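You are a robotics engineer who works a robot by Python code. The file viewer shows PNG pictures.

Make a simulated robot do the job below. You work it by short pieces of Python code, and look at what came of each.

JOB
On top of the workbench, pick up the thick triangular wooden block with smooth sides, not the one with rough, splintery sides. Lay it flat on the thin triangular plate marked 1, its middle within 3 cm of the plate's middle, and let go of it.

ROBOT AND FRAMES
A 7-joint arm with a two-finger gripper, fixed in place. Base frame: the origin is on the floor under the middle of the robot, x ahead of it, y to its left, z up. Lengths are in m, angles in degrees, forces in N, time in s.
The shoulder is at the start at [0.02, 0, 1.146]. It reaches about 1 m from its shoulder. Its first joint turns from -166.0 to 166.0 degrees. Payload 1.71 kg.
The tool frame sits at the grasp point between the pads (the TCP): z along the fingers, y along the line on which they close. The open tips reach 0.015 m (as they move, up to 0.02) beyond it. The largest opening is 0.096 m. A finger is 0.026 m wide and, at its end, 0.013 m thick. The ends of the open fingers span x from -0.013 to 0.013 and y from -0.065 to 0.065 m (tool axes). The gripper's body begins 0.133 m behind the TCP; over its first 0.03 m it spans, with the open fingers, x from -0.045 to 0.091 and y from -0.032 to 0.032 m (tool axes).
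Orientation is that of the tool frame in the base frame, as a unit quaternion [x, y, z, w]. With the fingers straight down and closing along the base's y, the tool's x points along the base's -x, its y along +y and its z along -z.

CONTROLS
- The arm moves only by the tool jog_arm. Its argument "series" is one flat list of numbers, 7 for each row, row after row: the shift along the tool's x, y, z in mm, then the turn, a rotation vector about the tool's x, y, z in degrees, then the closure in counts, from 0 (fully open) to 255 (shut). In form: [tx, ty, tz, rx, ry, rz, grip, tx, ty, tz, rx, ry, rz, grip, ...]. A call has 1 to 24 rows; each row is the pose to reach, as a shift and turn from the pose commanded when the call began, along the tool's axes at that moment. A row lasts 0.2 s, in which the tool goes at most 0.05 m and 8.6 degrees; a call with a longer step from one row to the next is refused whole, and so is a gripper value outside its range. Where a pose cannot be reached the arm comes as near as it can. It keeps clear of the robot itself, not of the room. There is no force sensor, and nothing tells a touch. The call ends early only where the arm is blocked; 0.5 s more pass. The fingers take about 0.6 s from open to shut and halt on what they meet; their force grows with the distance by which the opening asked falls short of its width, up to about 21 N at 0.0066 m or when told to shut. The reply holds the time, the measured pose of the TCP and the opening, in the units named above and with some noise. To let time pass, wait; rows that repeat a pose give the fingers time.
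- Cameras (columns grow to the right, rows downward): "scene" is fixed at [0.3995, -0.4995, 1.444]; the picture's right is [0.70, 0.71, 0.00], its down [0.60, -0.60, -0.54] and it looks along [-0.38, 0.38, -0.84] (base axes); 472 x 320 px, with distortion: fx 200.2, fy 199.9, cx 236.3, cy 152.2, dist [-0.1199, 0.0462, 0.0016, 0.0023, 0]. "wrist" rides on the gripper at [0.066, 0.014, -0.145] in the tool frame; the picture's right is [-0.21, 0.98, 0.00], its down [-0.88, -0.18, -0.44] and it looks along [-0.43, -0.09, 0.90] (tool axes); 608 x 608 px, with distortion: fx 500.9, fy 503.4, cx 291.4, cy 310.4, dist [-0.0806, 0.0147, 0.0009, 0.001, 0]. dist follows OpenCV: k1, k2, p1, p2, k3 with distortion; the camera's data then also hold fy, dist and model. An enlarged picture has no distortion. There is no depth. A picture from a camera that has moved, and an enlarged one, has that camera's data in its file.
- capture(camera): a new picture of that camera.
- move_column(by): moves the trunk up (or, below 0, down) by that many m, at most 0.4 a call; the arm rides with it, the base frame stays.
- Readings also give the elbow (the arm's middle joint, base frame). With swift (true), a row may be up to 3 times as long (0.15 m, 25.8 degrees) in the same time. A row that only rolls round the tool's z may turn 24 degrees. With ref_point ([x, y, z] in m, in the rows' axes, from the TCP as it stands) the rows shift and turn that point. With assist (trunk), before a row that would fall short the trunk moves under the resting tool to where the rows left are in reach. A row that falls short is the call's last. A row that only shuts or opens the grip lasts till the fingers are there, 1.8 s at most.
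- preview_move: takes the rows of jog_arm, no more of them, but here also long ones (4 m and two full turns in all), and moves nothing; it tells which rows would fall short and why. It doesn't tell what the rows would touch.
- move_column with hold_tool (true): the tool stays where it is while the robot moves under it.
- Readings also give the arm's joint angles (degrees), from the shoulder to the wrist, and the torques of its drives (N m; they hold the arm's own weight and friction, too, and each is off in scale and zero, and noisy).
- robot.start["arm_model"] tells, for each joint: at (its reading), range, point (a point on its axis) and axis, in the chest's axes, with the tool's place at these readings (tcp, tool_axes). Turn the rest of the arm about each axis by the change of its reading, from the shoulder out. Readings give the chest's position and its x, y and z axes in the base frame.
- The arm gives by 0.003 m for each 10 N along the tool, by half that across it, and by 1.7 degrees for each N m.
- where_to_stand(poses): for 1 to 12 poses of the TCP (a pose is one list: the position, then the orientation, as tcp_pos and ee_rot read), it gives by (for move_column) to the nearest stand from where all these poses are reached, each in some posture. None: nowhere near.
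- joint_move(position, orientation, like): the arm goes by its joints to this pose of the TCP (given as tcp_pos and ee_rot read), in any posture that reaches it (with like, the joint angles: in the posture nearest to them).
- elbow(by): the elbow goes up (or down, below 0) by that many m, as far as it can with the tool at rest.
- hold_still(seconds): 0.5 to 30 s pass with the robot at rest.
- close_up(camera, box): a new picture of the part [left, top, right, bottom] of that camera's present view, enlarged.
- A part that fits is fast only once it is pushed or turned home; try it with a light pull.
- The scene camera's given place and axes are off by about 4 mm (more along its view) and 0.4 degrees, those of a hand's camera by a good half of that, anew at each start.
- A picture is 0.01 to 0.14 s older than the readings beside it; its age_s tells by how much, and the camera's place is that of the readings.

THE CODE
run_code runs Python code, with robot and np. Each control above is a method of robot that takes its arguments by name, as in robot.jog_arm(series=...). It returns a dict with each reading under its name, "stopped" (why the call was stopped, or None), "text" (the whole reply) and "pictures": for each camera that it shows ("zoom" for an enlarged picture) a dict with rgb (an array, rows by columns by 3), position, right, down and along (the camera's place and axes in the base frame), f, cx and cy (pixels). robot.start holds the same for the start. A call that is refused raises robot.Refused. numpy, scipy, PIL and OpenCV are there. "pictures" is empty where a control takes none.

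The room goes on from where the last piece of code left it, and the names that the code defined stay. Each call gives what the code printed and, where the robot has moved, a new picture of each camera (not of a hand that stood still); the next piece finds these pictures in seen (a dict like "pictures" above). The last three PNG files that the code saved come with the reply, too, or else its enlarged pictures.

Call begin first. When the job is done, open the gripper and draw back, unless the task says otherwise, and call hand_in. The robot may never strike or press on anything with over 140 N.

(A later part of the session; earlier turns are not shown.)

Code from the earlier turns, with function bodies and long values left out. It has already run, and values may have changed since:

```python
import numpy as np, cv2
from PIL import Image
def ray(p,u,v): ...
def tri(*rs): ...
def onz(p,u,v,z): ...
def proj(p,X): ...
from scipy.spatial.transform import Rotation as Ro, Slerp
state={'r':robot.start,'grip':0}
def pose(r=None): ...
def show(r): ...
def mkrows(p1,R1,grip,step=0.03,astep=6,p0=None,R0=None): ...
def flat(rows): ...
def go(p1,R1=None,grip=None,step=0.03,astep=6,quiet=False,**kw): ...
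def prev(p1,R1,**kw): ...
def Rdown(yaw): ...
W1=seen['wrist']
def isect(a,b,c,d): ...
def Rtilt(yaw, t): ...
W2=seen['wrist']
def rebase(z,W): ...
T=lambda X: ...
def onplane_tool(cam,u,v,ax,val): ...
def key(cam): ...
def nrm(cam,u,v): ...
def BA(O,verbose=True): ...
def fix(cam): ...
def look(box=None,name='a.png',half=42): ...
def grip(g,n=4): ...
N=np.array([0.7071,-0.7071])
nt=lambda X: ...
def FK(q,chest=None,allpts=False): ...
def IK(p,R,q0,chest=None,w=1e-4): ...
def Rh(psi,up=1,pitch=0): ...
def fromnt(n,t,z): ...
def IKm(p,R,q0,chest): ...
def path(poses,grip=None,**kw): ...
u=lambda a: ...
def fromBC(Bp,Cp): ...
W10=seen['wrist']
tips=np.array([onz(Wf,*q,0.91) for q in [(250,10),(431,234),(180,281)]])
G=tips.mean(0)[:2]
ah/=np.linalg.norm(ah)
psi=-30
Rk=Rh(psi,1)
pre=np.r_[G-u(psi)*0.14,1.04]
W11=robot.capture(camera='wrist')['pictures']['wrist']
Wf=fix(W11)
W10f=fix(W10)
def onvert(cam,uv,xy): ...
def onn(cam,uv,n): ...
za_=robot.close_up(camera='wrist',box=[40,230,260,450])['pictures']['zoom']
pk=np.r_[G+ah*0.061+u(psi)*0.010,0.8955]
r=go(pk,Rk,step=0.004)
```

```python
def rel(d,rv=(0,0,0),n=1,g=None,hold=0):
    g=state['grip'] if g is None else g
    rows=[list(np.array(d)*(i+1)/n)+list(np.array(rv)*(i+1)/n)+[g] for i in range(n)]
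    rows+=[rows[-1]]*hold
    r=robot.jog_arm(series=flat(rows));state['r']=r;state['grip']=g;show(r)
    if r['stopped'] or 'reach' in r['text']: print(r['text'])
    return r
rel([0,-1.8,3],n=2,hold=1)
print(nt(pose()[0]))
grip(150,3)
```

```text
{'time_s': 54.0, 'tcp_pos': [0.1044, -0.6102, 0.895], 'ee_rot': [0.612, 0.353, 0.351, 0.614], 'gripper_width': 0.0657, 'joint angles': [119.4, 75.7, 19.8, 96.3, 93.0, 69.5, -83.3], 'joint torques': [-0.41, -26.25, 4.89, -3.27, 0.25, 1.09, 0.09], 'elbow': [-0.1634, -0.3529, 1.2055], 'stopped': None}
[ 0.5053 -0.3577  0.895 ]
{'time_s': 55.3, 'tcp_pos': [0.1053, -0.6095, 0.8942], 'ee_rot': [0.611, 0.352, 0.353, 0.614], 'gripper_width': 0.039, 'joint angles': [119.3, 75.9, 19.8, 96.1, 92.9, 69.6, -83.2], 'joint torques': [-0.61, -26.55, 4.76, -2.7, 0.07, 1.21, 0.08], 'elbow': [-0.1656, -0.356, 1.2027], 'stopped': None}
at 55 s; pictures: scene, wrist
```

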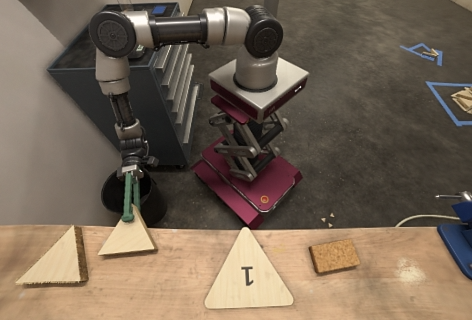

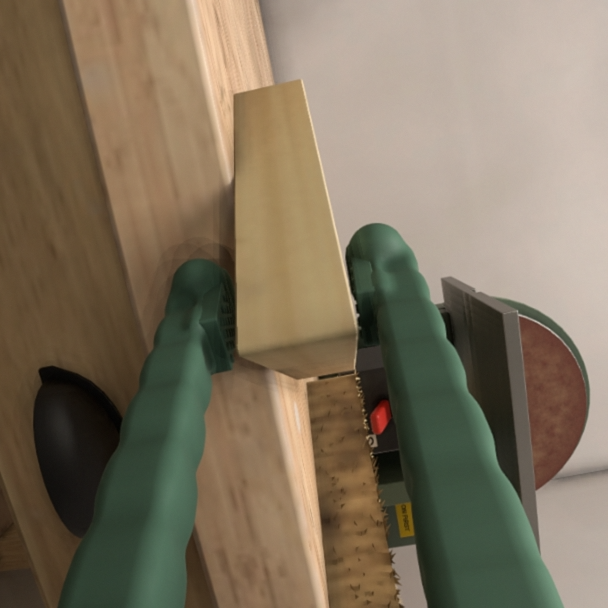

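```python
grip(180,2)
grip(255,1)
Wg=robot.capture(camera='wrist')['pictures']['wrist'];pG,RG=pose()
Image.fromarray(Wg['rgb']).save('a.png')
rel([0,15,0],n=5,hold=2)
z_=look([85,165,185,260],'b.png')
```

```text
{'time_s': 56.7, 'tcp_pos': [0.1047, -0.6088, 0.8952], 'ee_rot': [0.61, 0.351, 0.353, 0.616], 'gripper_width': 0.032, 'joint angles': [119.4, 75.9, 20.0, 96.3, 93.1, 69.8, -83.4], 'joint torques': [0.36, -24.66, 3.45, -3.09, 0.36, 0.25, 0.06], 'elbow': [-0.1648, -0.3535, 1.2043], 'stopped': None}
{'time_s': 57.7, 'tcp_pos': [0.1048, -0.6088, 0.8953], 'ee_rot': [0.612, 0.351, 0.353, 0.614], 'gripper_width': 0.032, 'joint angles': [119.3, 75.7, 19.9, 96.5, 93.2, 69.5, -83.3], 'joint torques': [-0.95, -24.28, 3.56, -2.33, -0.2, 0.24, 0.1], 'elbow': [-0.164, -0.3554, 1.2071], 'stopped': None}
{'time_s': 59.2, 'tcp_pos': [0.103, -0.6087, 0.9099], 'ee_rot': [0.613, 0.352, 0.353, 0.613], 'gripper_width': 0.032, 'joint angles': [119.5, 73.8, 20.1, 97.8, 93.5, 69.3, -82.8], 'joint torques': [-0.44, -26.6, 5.44, -3.66, 0.13, 1.84, 0.05], 'elbow': [-0.1657, -0.354, 1.219], 'stopped': None}
at 59 s; pictures: scene, wrist, a.png, b.png
```

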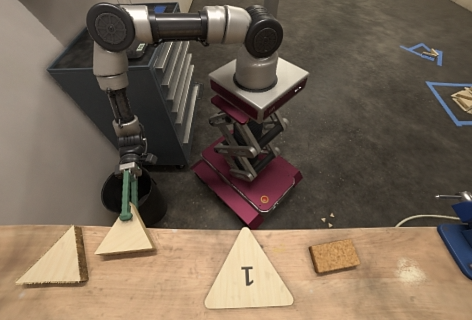

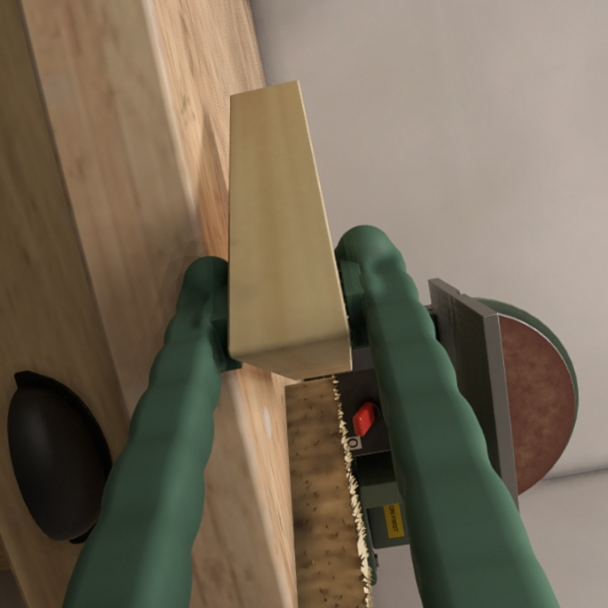

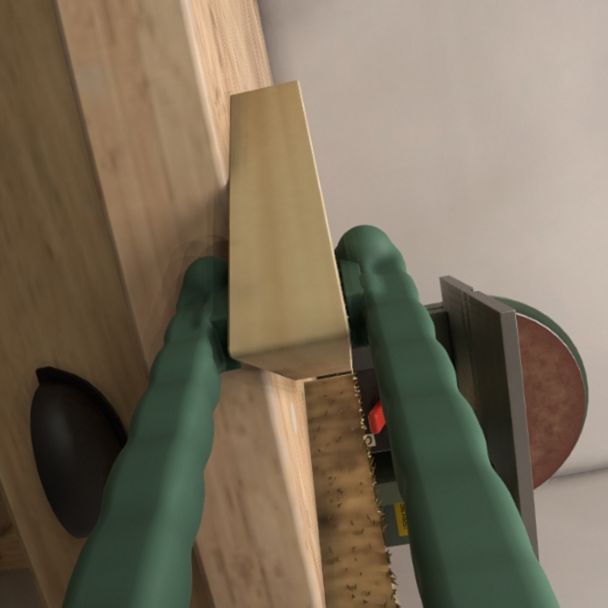

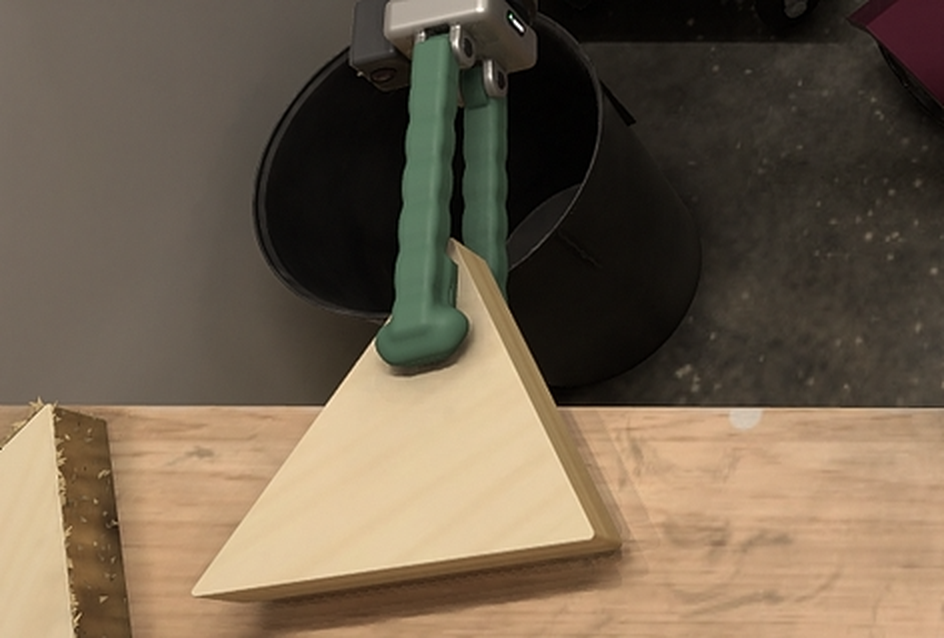

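```python
rel([0,65,0],n=8,hold=1)
zp=robot.close_up(camera='scene',box=[180,215,320,315])['pictures']['zoom']
Image.fromarray(zp['rgb']).resize((944,int(944*zp['rgb'].shape[0]/zp['rgb'].shape[1])),Image.LANCZOS).save('a.png')
print('block in tool',RG.inv().apply(np.r_[G,0.8955]-pG),RG.inv().apply(np.r_[ah,0]))
p,Rr=pose();Wc=robot.capture(camera='wrist')['pictures']['wrist']
zl=robot.close_up(camera='wrist',box=[130,220,330,420])['pictures']['zoom']
Image.fromarray(zl['rgb']).save('b.png')
for q in [(183,290),(200,257),(168,325),(150,365),(133,415)]:
    print(q,onplane_tool(fix(Wc),*q,0,0.003))
```

```text
{'time_s': 61.2, 'tcp_pos': [0.1043, -0.6086, 0.9746], 'ee_rot': [0.613, 0.352, 0.353, 0.613], 'gripper_width': 0.032, 'joint angles': [120.9, 65.3, 22.1, 103.5, 94.6, 67.9, -79.9], 'joint torques': [-0.14, -25.58, 5.46, -4.78, 0.18, 1.86, 0.13], 'elbow': [-0.1616, -0.3368, 1.2797], 'stopped': None}
block in tool [-0.0072  0.      0.0493] [ 0.1128  0.0037 -0.9936]
(183, 290) [ 0.003  -0.0424  0.0254]
(200, 257) [ 0.003  -0.0415  0.0593]
(168, 325) [ 0.003  -0.042  -0.0019]
(150, 365) [ 0.003  -0.0419 -0.0252]
(133, 415) [ 0.003  -0.0404 -0.0475]
at 61 s; pictures: scene, wrist, a.png, b.png
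```

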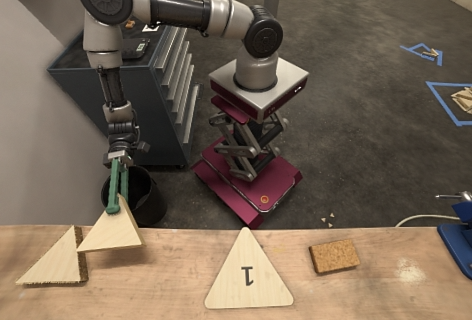

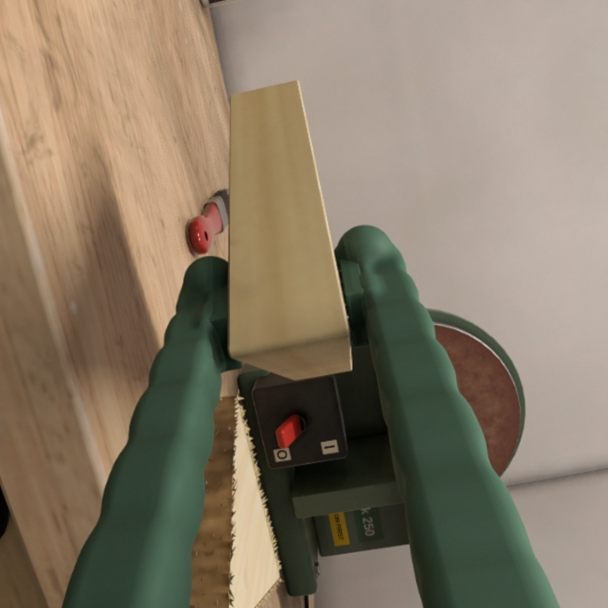

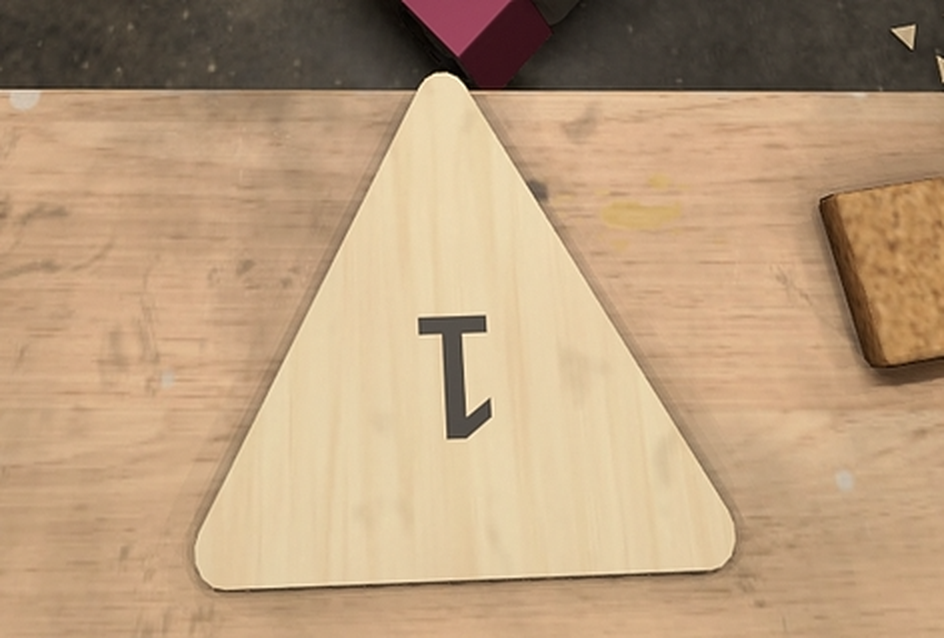

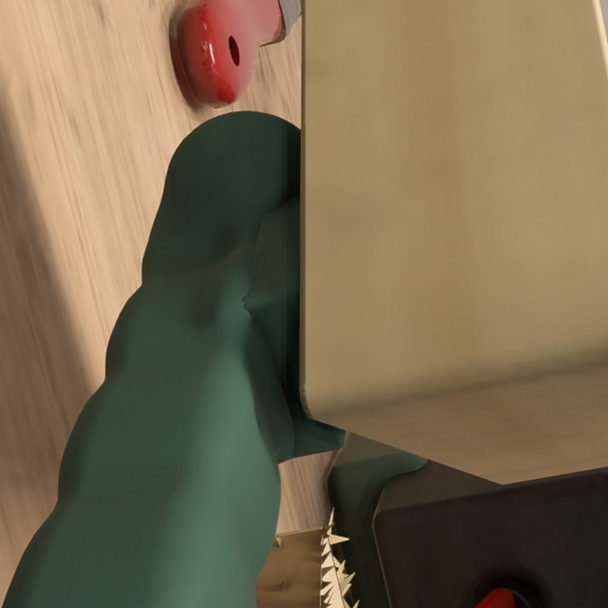

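```python
zpf=fix(zp);ZP=0.8828
E=[[onz(zpf,q[0]/2,q[1]/2,ZP) for q in e] for e in [[(420,87),(199,534)],[(465,86),(731,510)],[(220,588),(712,571)]]]
PA=isect(*E[0],*E[1]);PB=isect(*E[1],*E[2]);PC=isect(*E[0],*E[2]);PM=(PA+PB+PC)/3
print(PA,PB,PC,[np.linalg.norm(x-PM) for x in (PA,PB,PC)],PM,nt(PM))
yawP=np.degrees(np.arctan2(*(PA-PM)[::-1]));print(yawP)
print('digit corners',tri(ray(zpf,418/2,318/2),ray(fix(W1),552,299)),tri(ray(zpf,486/2,316/2),ray(fix(W1),585,300)))
print('plate corner from wrist views',onz(fix(W2),303,193,ZP),onz(zpf,200/2,577/2,ZP))
gT=RG.inv().apply(np.r_[G,0.8955]-pG);aT=RG.inv().apply(np.r_[ah,0]);aT[1]=0;aT/=np.linalg.norm(aT)
psi2=yawP-180+np.degrees(np.arctan2(aT[0],-aT[2]));print(psi2)
R2=Rh(psi2,1);print(R2.apply(aT),u(yawP))
ph=np.r_[PM,0.975]-R2.apply(gT);print(ph,nt(ph))
r_=prev(ph,R2,step=0.02)
```

```text
[ 0.3318 -0.3921] [ 0.5537 -0.4414] [ 0.3983 -0.6072] [np.float64(0.13041760234919747), np.float64(0.1316063164136548), np.float64(0.13040240314191884)] [ 0.4279 -0.4802] [ 0.6421 -0.037 ]
137.47861171867302
digit corners (array([ 0.4018, -0.478 ,  0.8845]), [0.0001, 0.0001]) (array([ 0.4213, -0.4572,  0.8841]), [0.0002, 0.0002])
plate corner from wrist views [ 0.3998 -0.5958  0.8828] [ 0.403  -0.5971  0.8828]
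-36.043769715070276
[-0.737   0.6759  0.    ] [-0.737   0.6759]
[ 0.3923 -0.4453  0.975 ] [ 0.5923 -0.0375  0.975 ]
every row is in reach
at 61 s; pictures: scene, wrist
```

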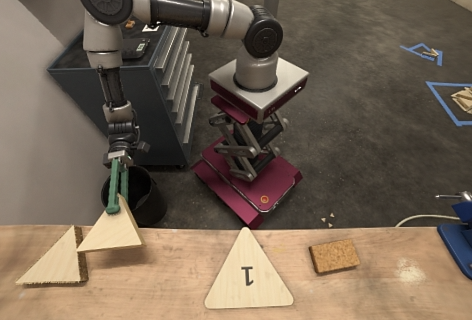

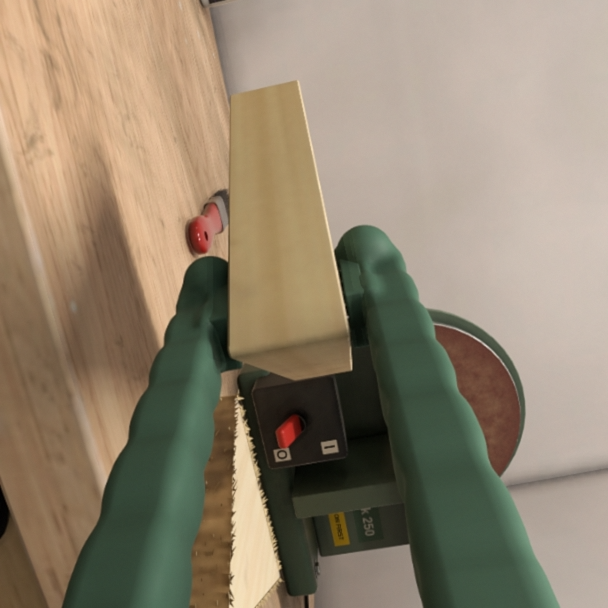

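```python
p,Rr=pose()
mid=fromnt(0.585,-0.22,0.98)
r=go(mid,Rh(-33,1),step=0.009);print(r['chest position'])
if not r['stopped'] and r['gripper_width']>0.028:
    r=go(ph+[0,0,0.005],R2,step=0.008);print(r['chest position'],nt(np.array(r['elbow'])))
```

```text
{'time_s': 65.3, 'tcp_pos': [0.2588, -0.5696, 0.9804], 'ee_rot': [0.62, 0.338, 0.335, 0.624], 'gripper_width': 0.032, 'joint angles': [109.6, 65.5, 30.2, 116.1, 119.5, 64.5, -102.5], 'joint torques': [0.1, -24.72, 6.8, -3.24, -0.46, 1.74, 0.08], 'elbow': [-0.0872, -0.3663, 1.2766], 'stopped': None}
[-0.0184, 0.0005, 1.141]
{'time_s': 70.3, 'tcp_pos': [0.4042, -0.4451, 0.9748], 'ee_rot': [0.63, 0.327, 0.318, 0.628], 'gripper_width': 0.032, 'joint angles': [95.6, 69.3, 37.4, 132.6, 144.0, 80.2, -127.1], 'joint torques': [0.04, -22.58, 6.9, -0.34, -1.07, 1.41, 0.05], 'elbow': [0.0065, -0.3867, 1.2521], 'stopped': None}
[0.0162, -0.0006, 1.1394] [ 0.278  -0.2688  1.2521]
at 70 s; pictures: scene, wrist
```

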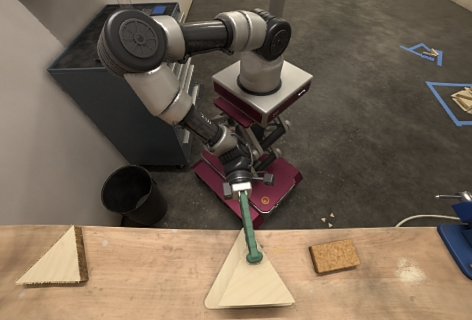

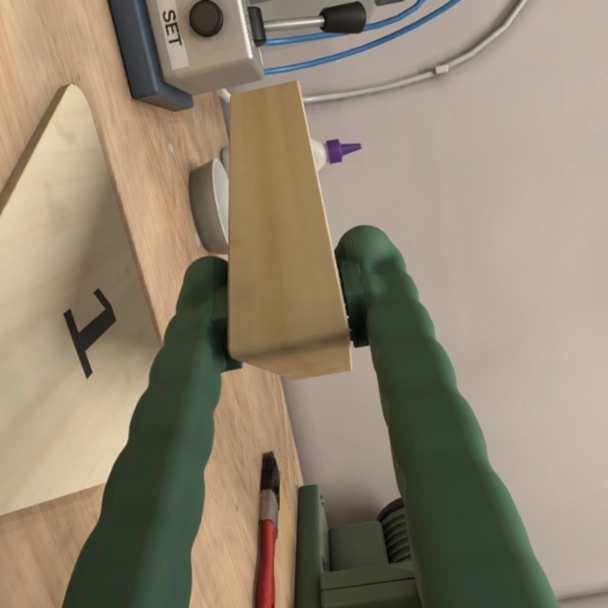

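```python
r=robot.hold_still(seconds=1.5);state['r']=r;show(r);print(r['chest position'])
th=16
axBC=np.r_[np.cross([0,0,1],np.r_[-u(yawP),0])]
R3=Ro.from_rotvec(axBC*np.radians(th))*R2;print(R3.as_matrix())
p,Rr=pose()
r=go(ph+[0,0,0.015],R3,astep=2,step=0.005);print(r['chest position'])
r=robot.elbow(by=0.05);state['r']=r;show(r);print(r['text'])
```

```text
{'time_s': 71.8, 'tcp_pos': [0.3942, -0.4445, 0.9799], 'ee_rot': [0.629, 0.322, 0.321, 0.63], 'gripper_width': 0.032, 'joint angles': [97.4, 68.6, 37.1, 133.8, 142.2, 80.5, -126.2], 'joint torques': [0.28, -22.1, 6.39, -0.14, -1.21, 1.33, 0.07], 'elbow': [-0.0059, -0.3855, 1.2591], 'stopped': None}
[0.0192, 0.0003, 1.1394]
[[ 0.5916  0.2032  0.7802]
 [ 0.8056 -0.1863 -0.5624]
 [ 0.0311  0.9613 -0.2739]]
{'time_s': 74.6, 'tcp_pos': [0.39, -0.4456, 0.9877], 'ee_rot': [0.717, 0.35, 0.286, 0.53], 'gripper_width': 0.032, 'joint angles': [98.9, 55.2, 41.6, 137.3, 157.4, 61.9, -120.3], 'joint torques': [0.02, -20.61, 5.8, -2.59, -0.78, 1.55, 0.07], 'elbow': [-0.0083, -0.348, 1.347], 'stopped': None}
[0.0193, 0.0004, 1.1398]
{'time_s': 75.9, 'tcp_pos': [0.3899, -0.4458, 0.9882], 'ee_rot': [0.717, 0.35, 0.286, 0.53], 'gripper_width': 0.032, 'joint angles': [78.5, 46.1, 17.4, 137.3, 153.2, 70.8, -99.6], 'joint torques': [0.6, -21.64, 3.01, -3.41, -0.45, 1.68, 0.0], 'elbow': [0.0929, -0.309, 1.392], 'stopped': None}
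time_s: 75.9
tcp_pos: [0.3899, -0.4458, 0.9882]
ee_rot: [0.717, 0.35, 0.286, 0.53]
gripper_width: 0.032
joint angles: [78.5, 46.1, 17.4, 137.3, 153.2, 70.8, -99.6]
joint torques: [0.6, -21.64, 3.01, -3.41, -0.45, 1.68, 0.0]
elbow: [0.0929, -0.309, 1.392]
trunk travel left (down, up): [-0.221, 0.165]
chest position: [0.0189, 0.0002, 1.1396]
chest axes: [[0.9999, 0.0, -0.0163], [0.0, 1.0, 0.0003], [0.0163, -0.0003, 0.9999]]
at 76 s; pictures: scene, wrist
```

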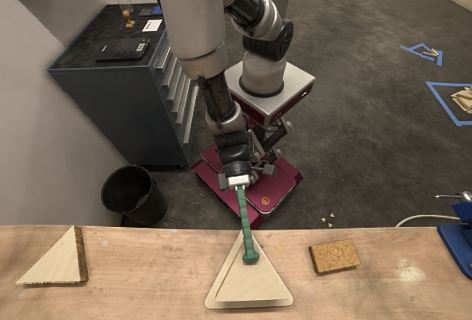

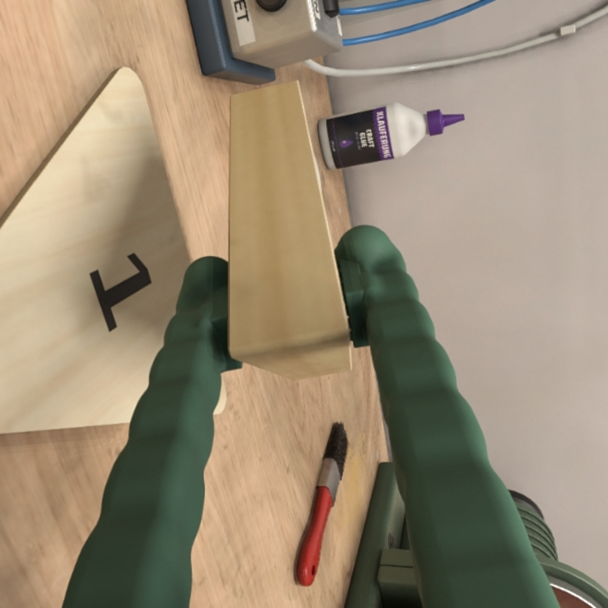

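```python
W12=seen['wrist']
print('digit',tri(ray(fix(W12),111,331),ray(fix(W1),552,299),ray(zpf,418/2,318/2)),tri(ray(fix(W12),90,273),ray(fix(W1),585,300),ray(zpf,486/2,316/2)))
ZP=0.8838
fT=gT-aT*0.0433+[0,-0.0155,0]
farP=np.r_[PM-u(yawP)*0.047,ZP]
p3=farP-R3.apply(fT);print('tcp at touch',p3,nt(p3))
print('bulb clearance',(p3+R3.apply([0.005,-0.0245,0.011]))[2]-0.0095-ZP,(p3+R3.apply([-0.005,-0.0245,0.011]))[2]-0.0095-ZP)
prev(p3,R3,step=0.01)
r=go(p3+[0,0,0.015],R3,step=0.007);print(r['chest position'])
z_=look([180,215,320,315],'b.png')
```

```text
digit (array([ 0.4019, -0.4781,  0.8864]), [0.0013, 0.0012, 0.0003]) (array([ 0.4212, -0.4575,  0.886 ]), [0.0011, 0.0011, 0.0003])
tcp at touch [ 0.4008 -0.4532  0.9243] [ 0.6039 -0.037   0.9243]
bulb clearance 0.0046371676146740315 0.004326207093407142
every row is in reach
{'time_s': 77.9, 'tcp_pos': [0.4013, -0.455, 0.9398], 'ee_rot': [0.718, 0.352, 0.282, 0.53], 'gripper_width': 0.032, 'joint angles': [75.7, 54.0, 15.3, 132.7, 153.5, 73.7, -101.7], 'joint torques': [-0.04, -23.86, 3.0, -2.7, -0.39, 1.65, 0.09], 'elbow': [0.1172, -0.3331, 1.3444], 'stopped': None}
[0.0193, 0.0003, 1.1396]
at 78 s; pictures: scene, wrist, b.png
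```

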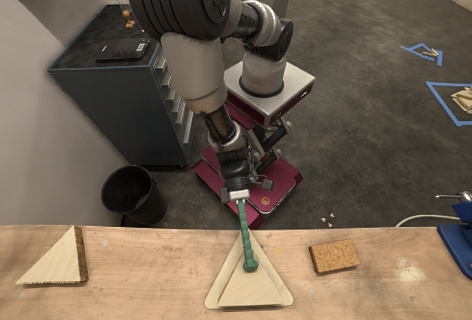

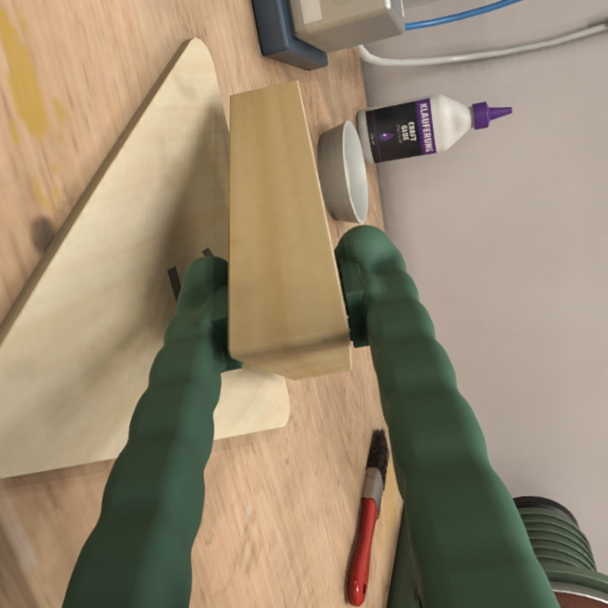

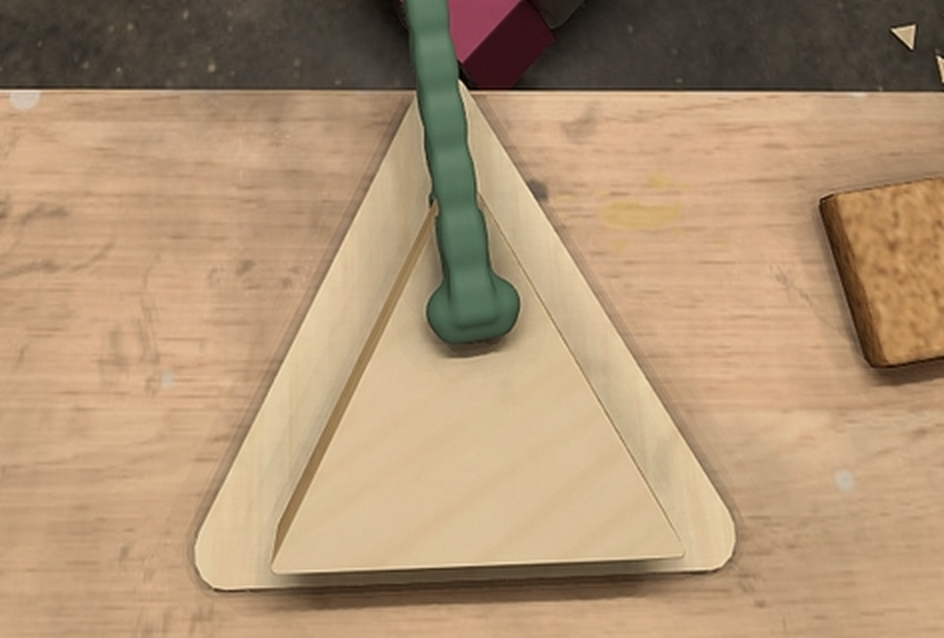

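```python
def down(mm,n=1,hold=1,g=None):
    return rel(pose()[1].inv().apply([0,0,-mm]),n=n,hold=hold,g=g)
r=down(9,4)
for i in range(3):
    r=down(2.0)
    if r['joint torques'][5]<1.1: break
zl=robot.close_up(camera='wrist',box=[100,40,340,400])['pictures']['zoom']
Image.fromarray(zl['rgb']).save('a.png')
```

```text
{'time_s': 79.1, 'tcp_pos': [0.4, -0.4539, 0.931], 'ee_rot': [0.717, 0.353, 0.282, 0.531], 'gripper_width': 0.032, 'joint angles': [75.4, 55.4, 14.9, 132.2, 153.4, 74.5, -102.0], 'joint torques': [0.0, -23.42, 2.83, -2.7, -0.4, 1.79, -0.01], 'elbow': [0.1172, -0.339, 1.34], 'stopped': None}
{'time_s': 80.0, 'tcp_pos': [0.4006, -0.4537, 0.93], 'ee_rot': [0.717, 0.353, 0.282, 0.531], 'gripper_width': 0.032, 'joint angles': [75.4, 55.7, 14.8, 132.1, 153.3, 74.7, -102.1], 'joint torques': [0.5, -22.99, 2.81, -2.95, -0.56, 1.57, 0.08], 'elbow': [0.1185, -0.3383, 1.3369], 'stopped': None}
{'time_s': 80.4, 'tcp_pos': [0.4017, -0.4536, 0.9271], 'ee_rot': [0.718, 0.352, 0.282, 0.53], 'gripper_width': 0.032, 'joint angles': [75.3, 56.1, 14.7, 132.0, 153.2, 75.0, -102.1], 'joint torques': [1.36, -23.01, 2.82, -2.88, -0.42, 1.67, 0.04], 'elbow': [0.1181, -0.3383, 1.3351], 'stopped': None}
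{'time_s': 81.1, 'tcp_pos': [0.3999, -0.4546, 0.927], 'ee_rot': [0.714, 0.352, 0.283, 0.534], 'gripper_width': 0.032, 'joint angles': [75.3, 56.5, 14.5, 131.9, 153.1, 75.8, -102.4], 'joint torques': [0.24, -21.48, 1.61, -2.14, -0.37, 0.89, -0.03], 'elbow': [0.1181, -0.3428, 1.3322], 'stopped': None}
at 81 s; pictures: scene, wrist, a.png
```

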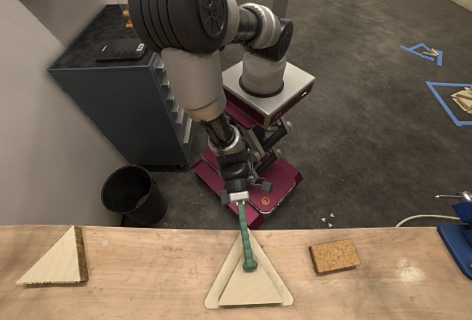

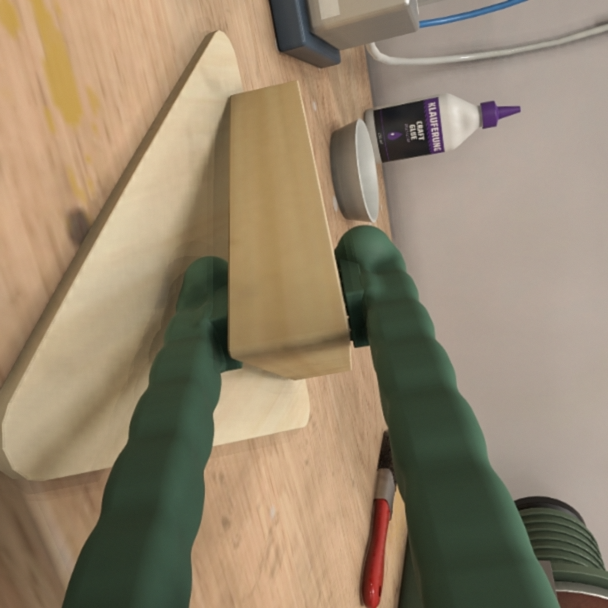

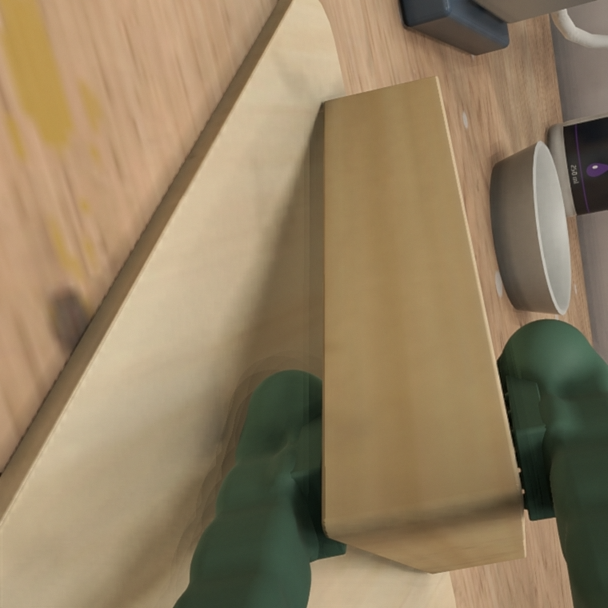

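```python
v=pose()[1].inv().apply([0,0,1.0])
rows=[list(v*0.3)+[0,0,0,185],list(v*0.6)+[0,0,0,170],list(v)+[0,0,0,160],list(v)+[0,0,0,151],list(v)+[0,0,0,151],list(v)+[0,0,0,151]]
r=robot.jog_arm(series=flat(rows));state['r']=r;state['grip']=151;show(r)
zl=robot.close_up(camera='wrist',box=[100,40,400,400])['pictures']['zoom']
Image.fromarray(zl['rgb']).save('a.png')
```

```text
{'time_s': 82.7, 'tcp_pos': [0.4005, -0.4544, 0.9245], 'ee_rot': [0.717, 0.352, 0.281, 0.531], 'gripper_width': 0.0387, 'joint angles': [75.2, 56.2, 14.5, 131.8, 153.3, 75.1, -102.1], 'joint torques': [0.73, -22.96, 2.67, -2.38, -0.37, 1.27, 0.1], 'elbow': [0.1198, -0.3436, 1.3315], 'stopped': None}
at 83 s; pictures: scene, wrist, a.png
```

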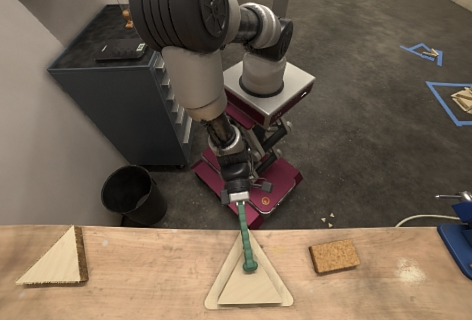

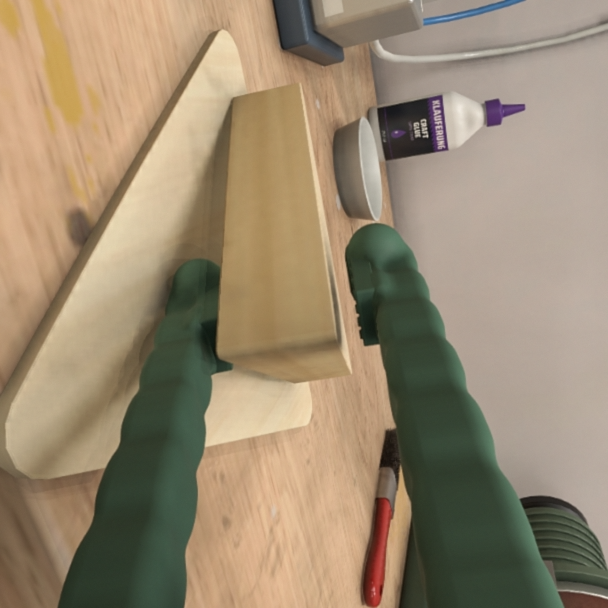

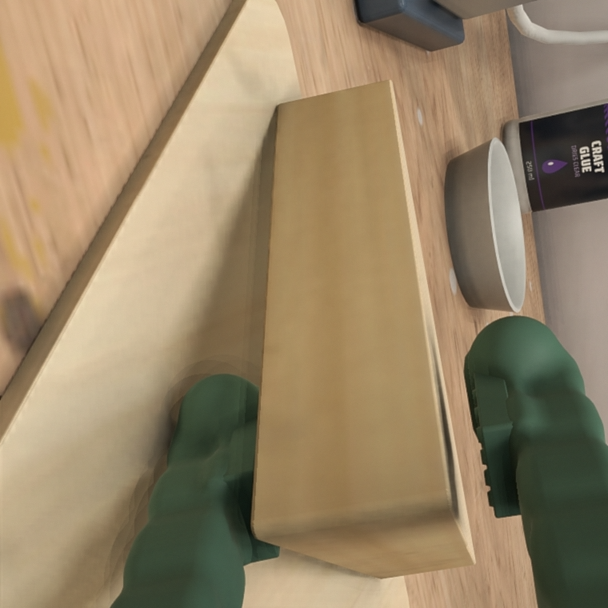

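```python
def back(mm,n,dz=0):
    return rel(pose()[1].inv().apply(np.r_[u(yawP)*mm,dz]),n=n,hold=1)
r=back(20,12,0.5);print(r['chest position'])
z_=look([180,215,320,315],'b.png')
```

```text
{'time_s': 89.0, 'tcp_pos': [0.385, -0.4402, 0.9272], 'ee_rot': [0.718, 0.352, 0.281, 0.531], 'gripper_width': 0.0387, 'joint angles': [76.5, 56.4, 14.3, 135.0, 152.2, 77.8, -103.6], 'joint torques': [0.42, -22.31, 2.45, -1.69, -0.45, 1.27, 0.07], 'elbow': [0.1136, -0.3433, 1.3313], 'stopped': None}
[0.0191, -0.0002, 1.1412]
at 89 s; pictures: scene, wrist, b.png
```

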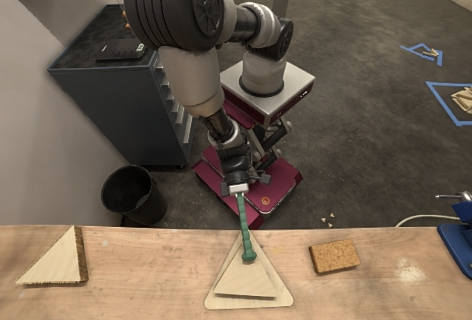

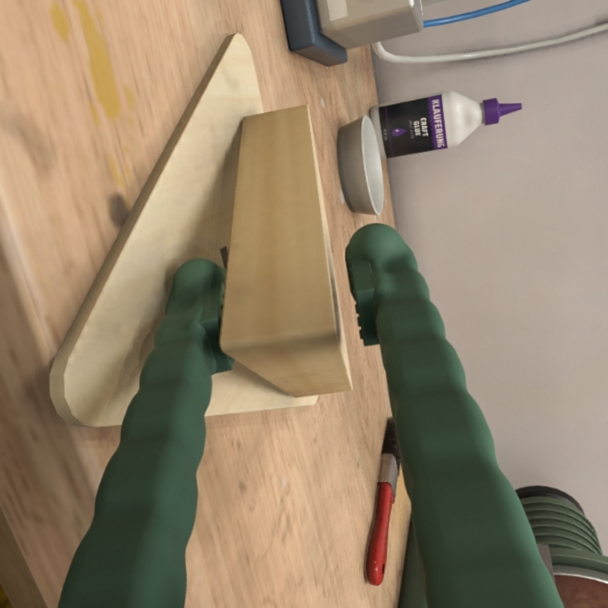

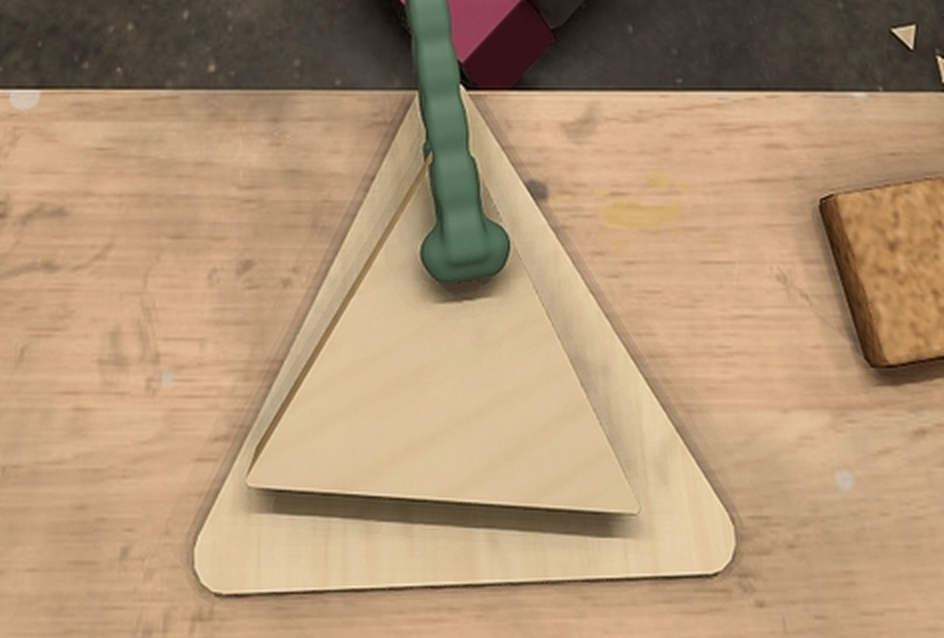

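```python
ZP=0.8855
zf_=fix(z_)
Bp=onz(zf_,640/2,513/2,ZP+0.030);Cp=onz(zf_,247/2,485/2,ZP+0.030)
g1,a1,L=fromBC(Bp,Cp);g1=g1+u(a1)*0.007  # top edge leans 7 mm beyond the resting edge
print(nt(g1)-nt(PM),a1,L)
r=rel(pose()[1].inv().apply(np.r_[-u(a1+3)*19,0]),n=10,hold=1)
z_=look([180,215,320,315],'b.png')
```

```text
[-0.011  -0.0064] 132.06405530116842 0.14500833746463923
{'time_s': 94.9, 'tcp_pos': [0.3991, -0.455, 0.926], 'ee_rot': [0.718, 0.353, 0.28, 0.531], 'gripper_width': 0.0387, 'joint angles': [75.4, 56.4, 14.6, 131.9, 153.2, 75.2, -102.3], 'joint torques': [0.87, -23.14, 2.22, -2.22, -0.43, 1.22, 0.07], 'elbow': [0.1206, -0.3401, 1.3344], 'stopped': None}
at 95 s; pictures: scene, wrist, b.png
```

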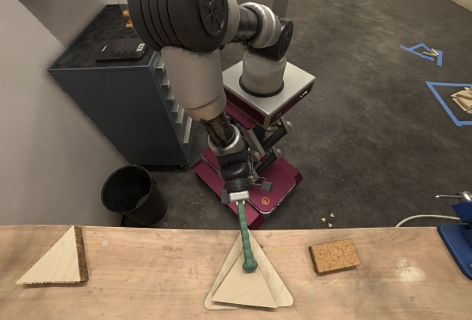

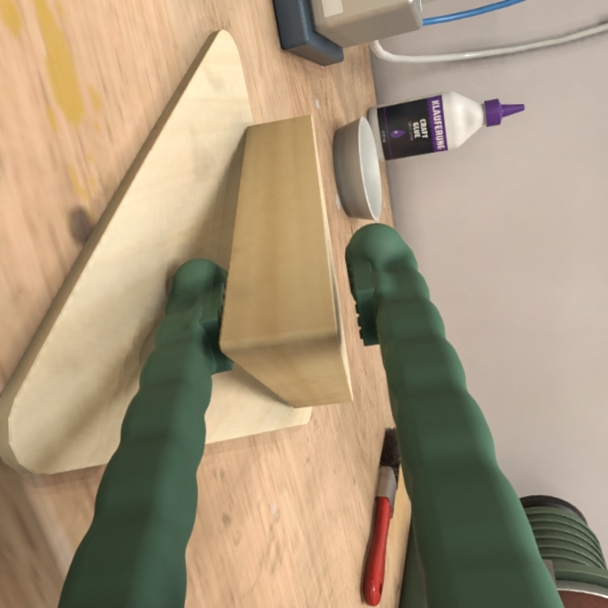

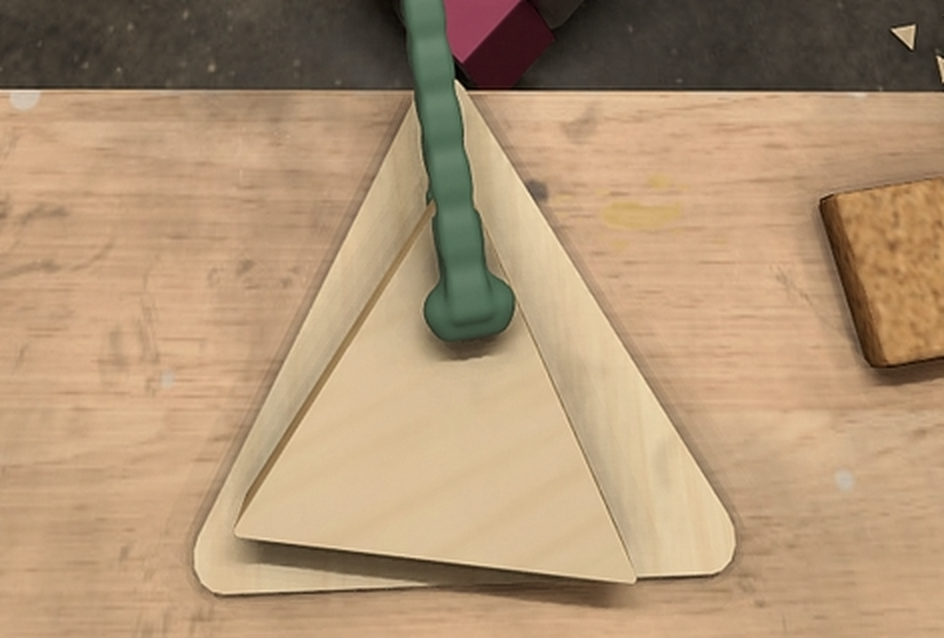

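```python
def bulb(w): return np.array([0,-(0.0565-(0.096-w)/2*1.03),0.005+0.006*(1-((w-0.02)/0.076)**2)])
wof=lambda g:0.096*(1-g/255)
p0,R0=pose();b0=p0+R0.apply(bulb(wof(151)));print(b0)
rows=[];n=7
for i in range(1,n+1):
    g=round(151-(151-88)*i/n)
    Ri=Ro.from_rotvec(axBC*np.radians(17*i/n))*R0
    bi=b0+np.r_[u(yawP)*0.003*i/n,0.0015*min(1,2*i/n)]
    pi=bi-Ri.apply(bulb(wof(g)))
    rows.append(list(R0.inv().apply(pi-p0)*1000)+list((R0.inv()*Ri).as_rotvec(degrees=True))+[g])
print(np.array(rows));print(robot.preview_move(series=flat(rows))['text'])
# the fingers answer sooner than the arm: let the grip trail by one row
gs=[151]+[x[6] for x in rows]
rows=[x[:6]+[gs[i]] for i,x in enumerate(rows+[rows[-1]])]
r=robot.jog_arm(series=flat(rows+[rows[-1]]));state['r']=r;state['grip']=88;show(r);print(r['chest position'])
p,Rr=pose();print(p+Rr.apply(bulb(r['gripper_width'])))
z_=look([180,215,320,315],'b.png')
```

```text
[ 0.4016 -0.4559  0.8969]
[[ -0.0792   2.4509   0.8476   2.4141   0.0086   0.2642 142.    ]
 [ -0.1759   4.8285   1.8817   4.8283   0.0172   0.5283 133.    ]
 [ -0.2897   7.1196   3.0984   7.2424   0.0258   0.7925 124.    ]
 [ -0.4259   9.106    4.5527   9.6566   0.0344   1.0566 115.    ]
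 [ -0.5836  10.775    6.2391  12.0707   0.043    1.3208 106.    ]
 [ -0.7565  12.3204   8.0913  14.4849   0.0516   1.585   97.    ]
 [ -0.9436  13.7301  10.1022  16.899    0.0602   1.8491  88.    ]]
every row is in reach
{'time_s': 100.4, 'tcp_pos': [0.409, -0.4625, 0.9373], 'ee_rot': [0.792, 0.378, 0.235, 0.418], 'gripper_width': 0.0627, 'joint angles': [74.3, 44.7, 17.0, 128.4, 157.7, 45.7, -94.7], 'joint torques': [-0.14, -21.41, 2.21, -4.34, -0.14, 1.06, 0.11], 'elbow': [0.1152, -0.295, 1.4013], 'stopped': None}
[0.019, -0.0002, 1.1412]
[ 0.3994 -0.4526  0.8993]
at 100 s; pictures: scene, wrist, b.png
```

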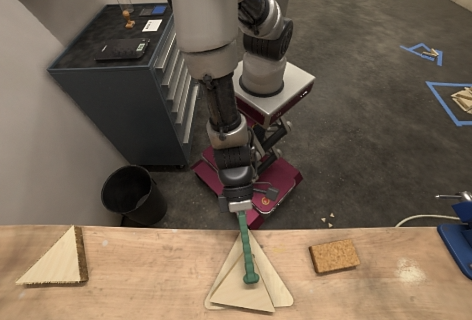

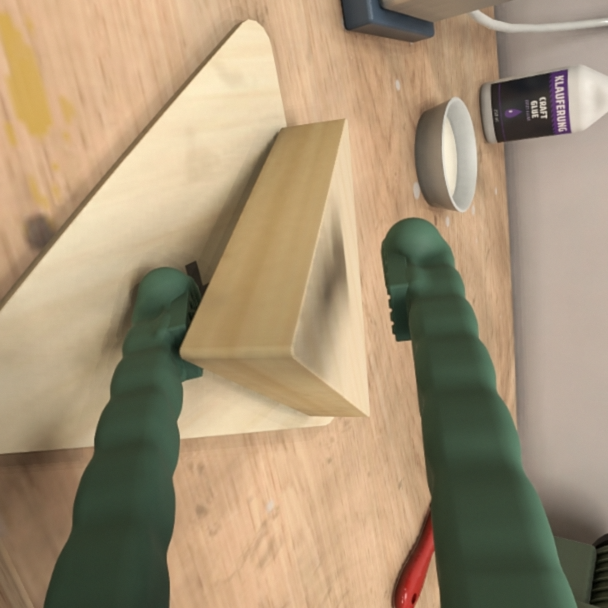

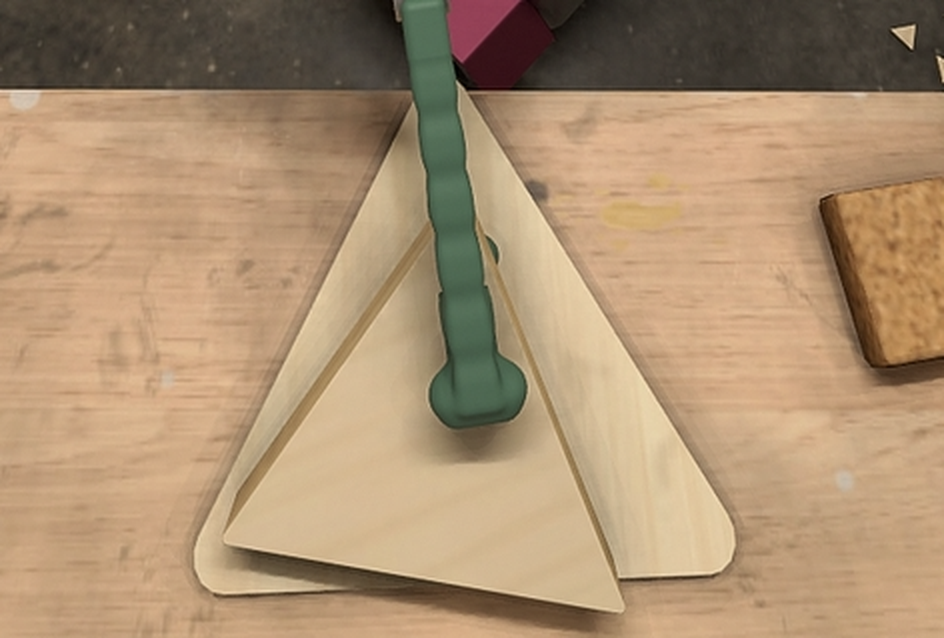

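```python
r=back(15,6,-0.5);print(r['chest position'])
z_=look([180,215,320,315],'b.png')
```

```text
{'time_s': 105.5, 'tcp_pos': [0.3975, -0.4526, 0.9368], 'ee_rot': [0.792, 0.378, 0.235, 0.418], 'gripper_width': 0.0627, 'joint angles': [74.6, 44.2, 16.3, 131.1, 157.2, 47.9, -95.0], 'joint torques': [0.57, -21.09, 2.09, -3.16, -0.19, 1.15, 0.03], 'elbow': [0.1141, -0.2922, 1.4052], 'stopped': None}
[0.019, 0.0, 1.1412]
at 106 s; pictures: scene, wrist, b.png
```

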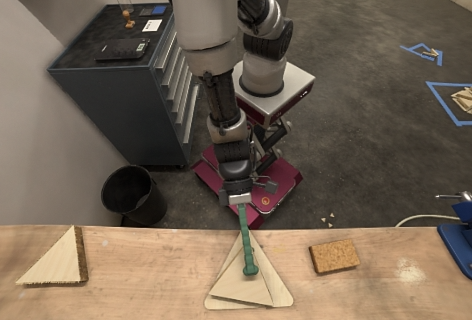

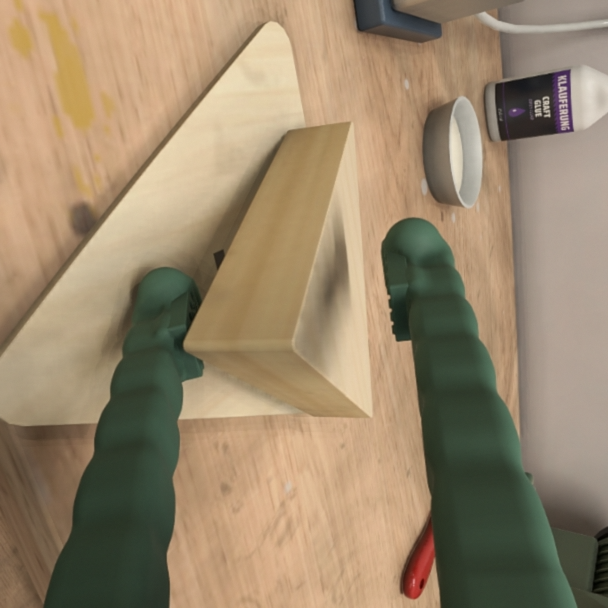

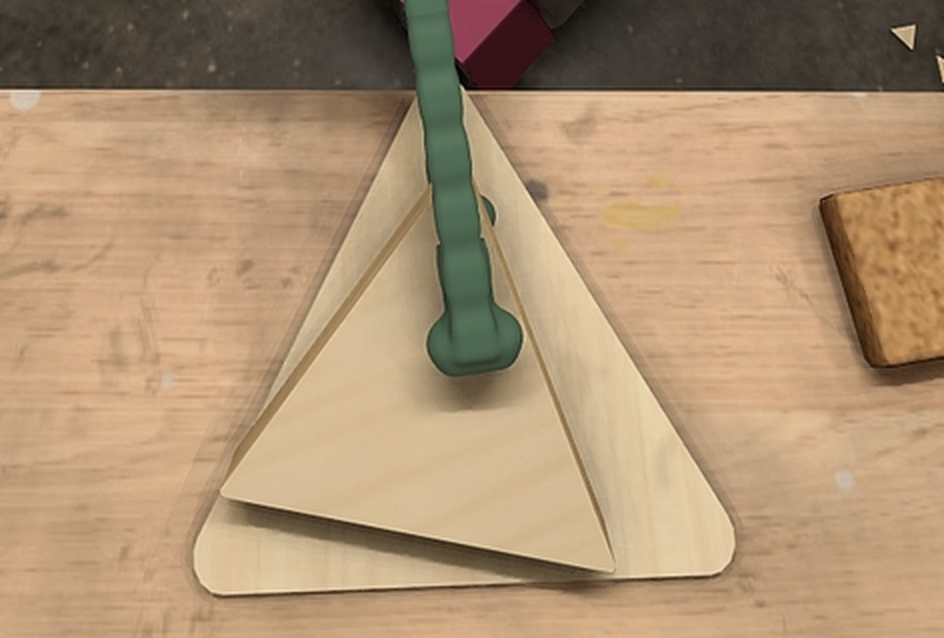

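```python
def pitch(dth,g1,n=5,dz=0.0,fw=0.0):
    g0=state['grip'];p0,R0=pose();b0=p0+R0.apply(bulb(wof(g0)));print('bulb',b0)
    rows=[]
    for i in range(1,n+1):
        g=round(g0+(g1-g0)*i/n)
        Ri=Ro.from_rotvec(axBC*np.radians(dth*i/n))*R0
        bi=b0+np.r_[-u(yawP)*fw*i/n,dz*i/n]
        pi=bi-Ri.apply(bulb(wof(g)))
        rows.append(list(R0.inv().apply(pi-p0)*1000)+list((R0.inv()*Ri).as_rotvec(degrees=True))+[g])
    t=robot.preview_move(series=flat(rows))['text'];print(t)
    assert 'every row' in t
    gs=[g0]+[x[6] for x in rows]
    rows=[x[:6]+[gs[i]] for i,x in enumerate(rows+[rows[-1]])]
    r=robot.jog_arm(series=flat(rows));state['r']=r;state['grip']=g1;show(r);print(r['chest position'])
    p,Rr=pose();print('bulb',p+Rr.apply(bulb(r['gripper_width'])));return r
pitch(12,58,n=3,fw=0.002)
zl=robot.close_up(camera='wrist',box=[80,220,300,440])['pictures']['zoom']
Image.fromarray(zl['rgb']).save('a.png')
r=back(12,3,0)
zl=robot.close_up(camera='wrist',box=[80,220,300,440])['pictures']['zoom']
Image.fromarray(zl['rgb']).save('a2.png')
z_=look([180,215,320,315],'b.png')
```

```text
bulb [ 0.3879 -0.4426  0.8988]
every row is in reach
{'time_s': 110.3, 'tcp_pos': [0.41, -0.4638, 0.9365], 'ee_rot': [0.836, 0.391, 0.201, 0.328], 'gripper_width': 0.0747, 'joint angles': [71.4, 39.9, 15.6, 123.2, 153.2, 25.7, -84.3], 'joint torques': [0.66, -21.92, 2.54, -5.61, -0.11, 1.02, 0.01], 'elbow': [0.1217, -0.2677, 1.4245], 'stopped': None}
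[0.0187, -0.0002, 1.1409]
bulb [ 0.3909 -0.4451  0.8988]
{'time_s': 111.6, 'tcp_pos': [0.3997, -0.4549, 0.9353], 'ee_rot': [0.836, 0.391, 0.201, 0.328], 'gripper_width': 0.0747, 'joint angles': [67.9, 38.7, 10.5, 125.5, 149.7, 28.7, -79.7], 'joint torques': [-0.26, -21.08, 1.83, -5.15, 0.03, 0.95, -0.04], 'elbow': [0.1333, -0.2583, 1.4326], 'stopped': None}
at 112 s; pictures: scene, wrist, a.png, a2.png, b.png
```

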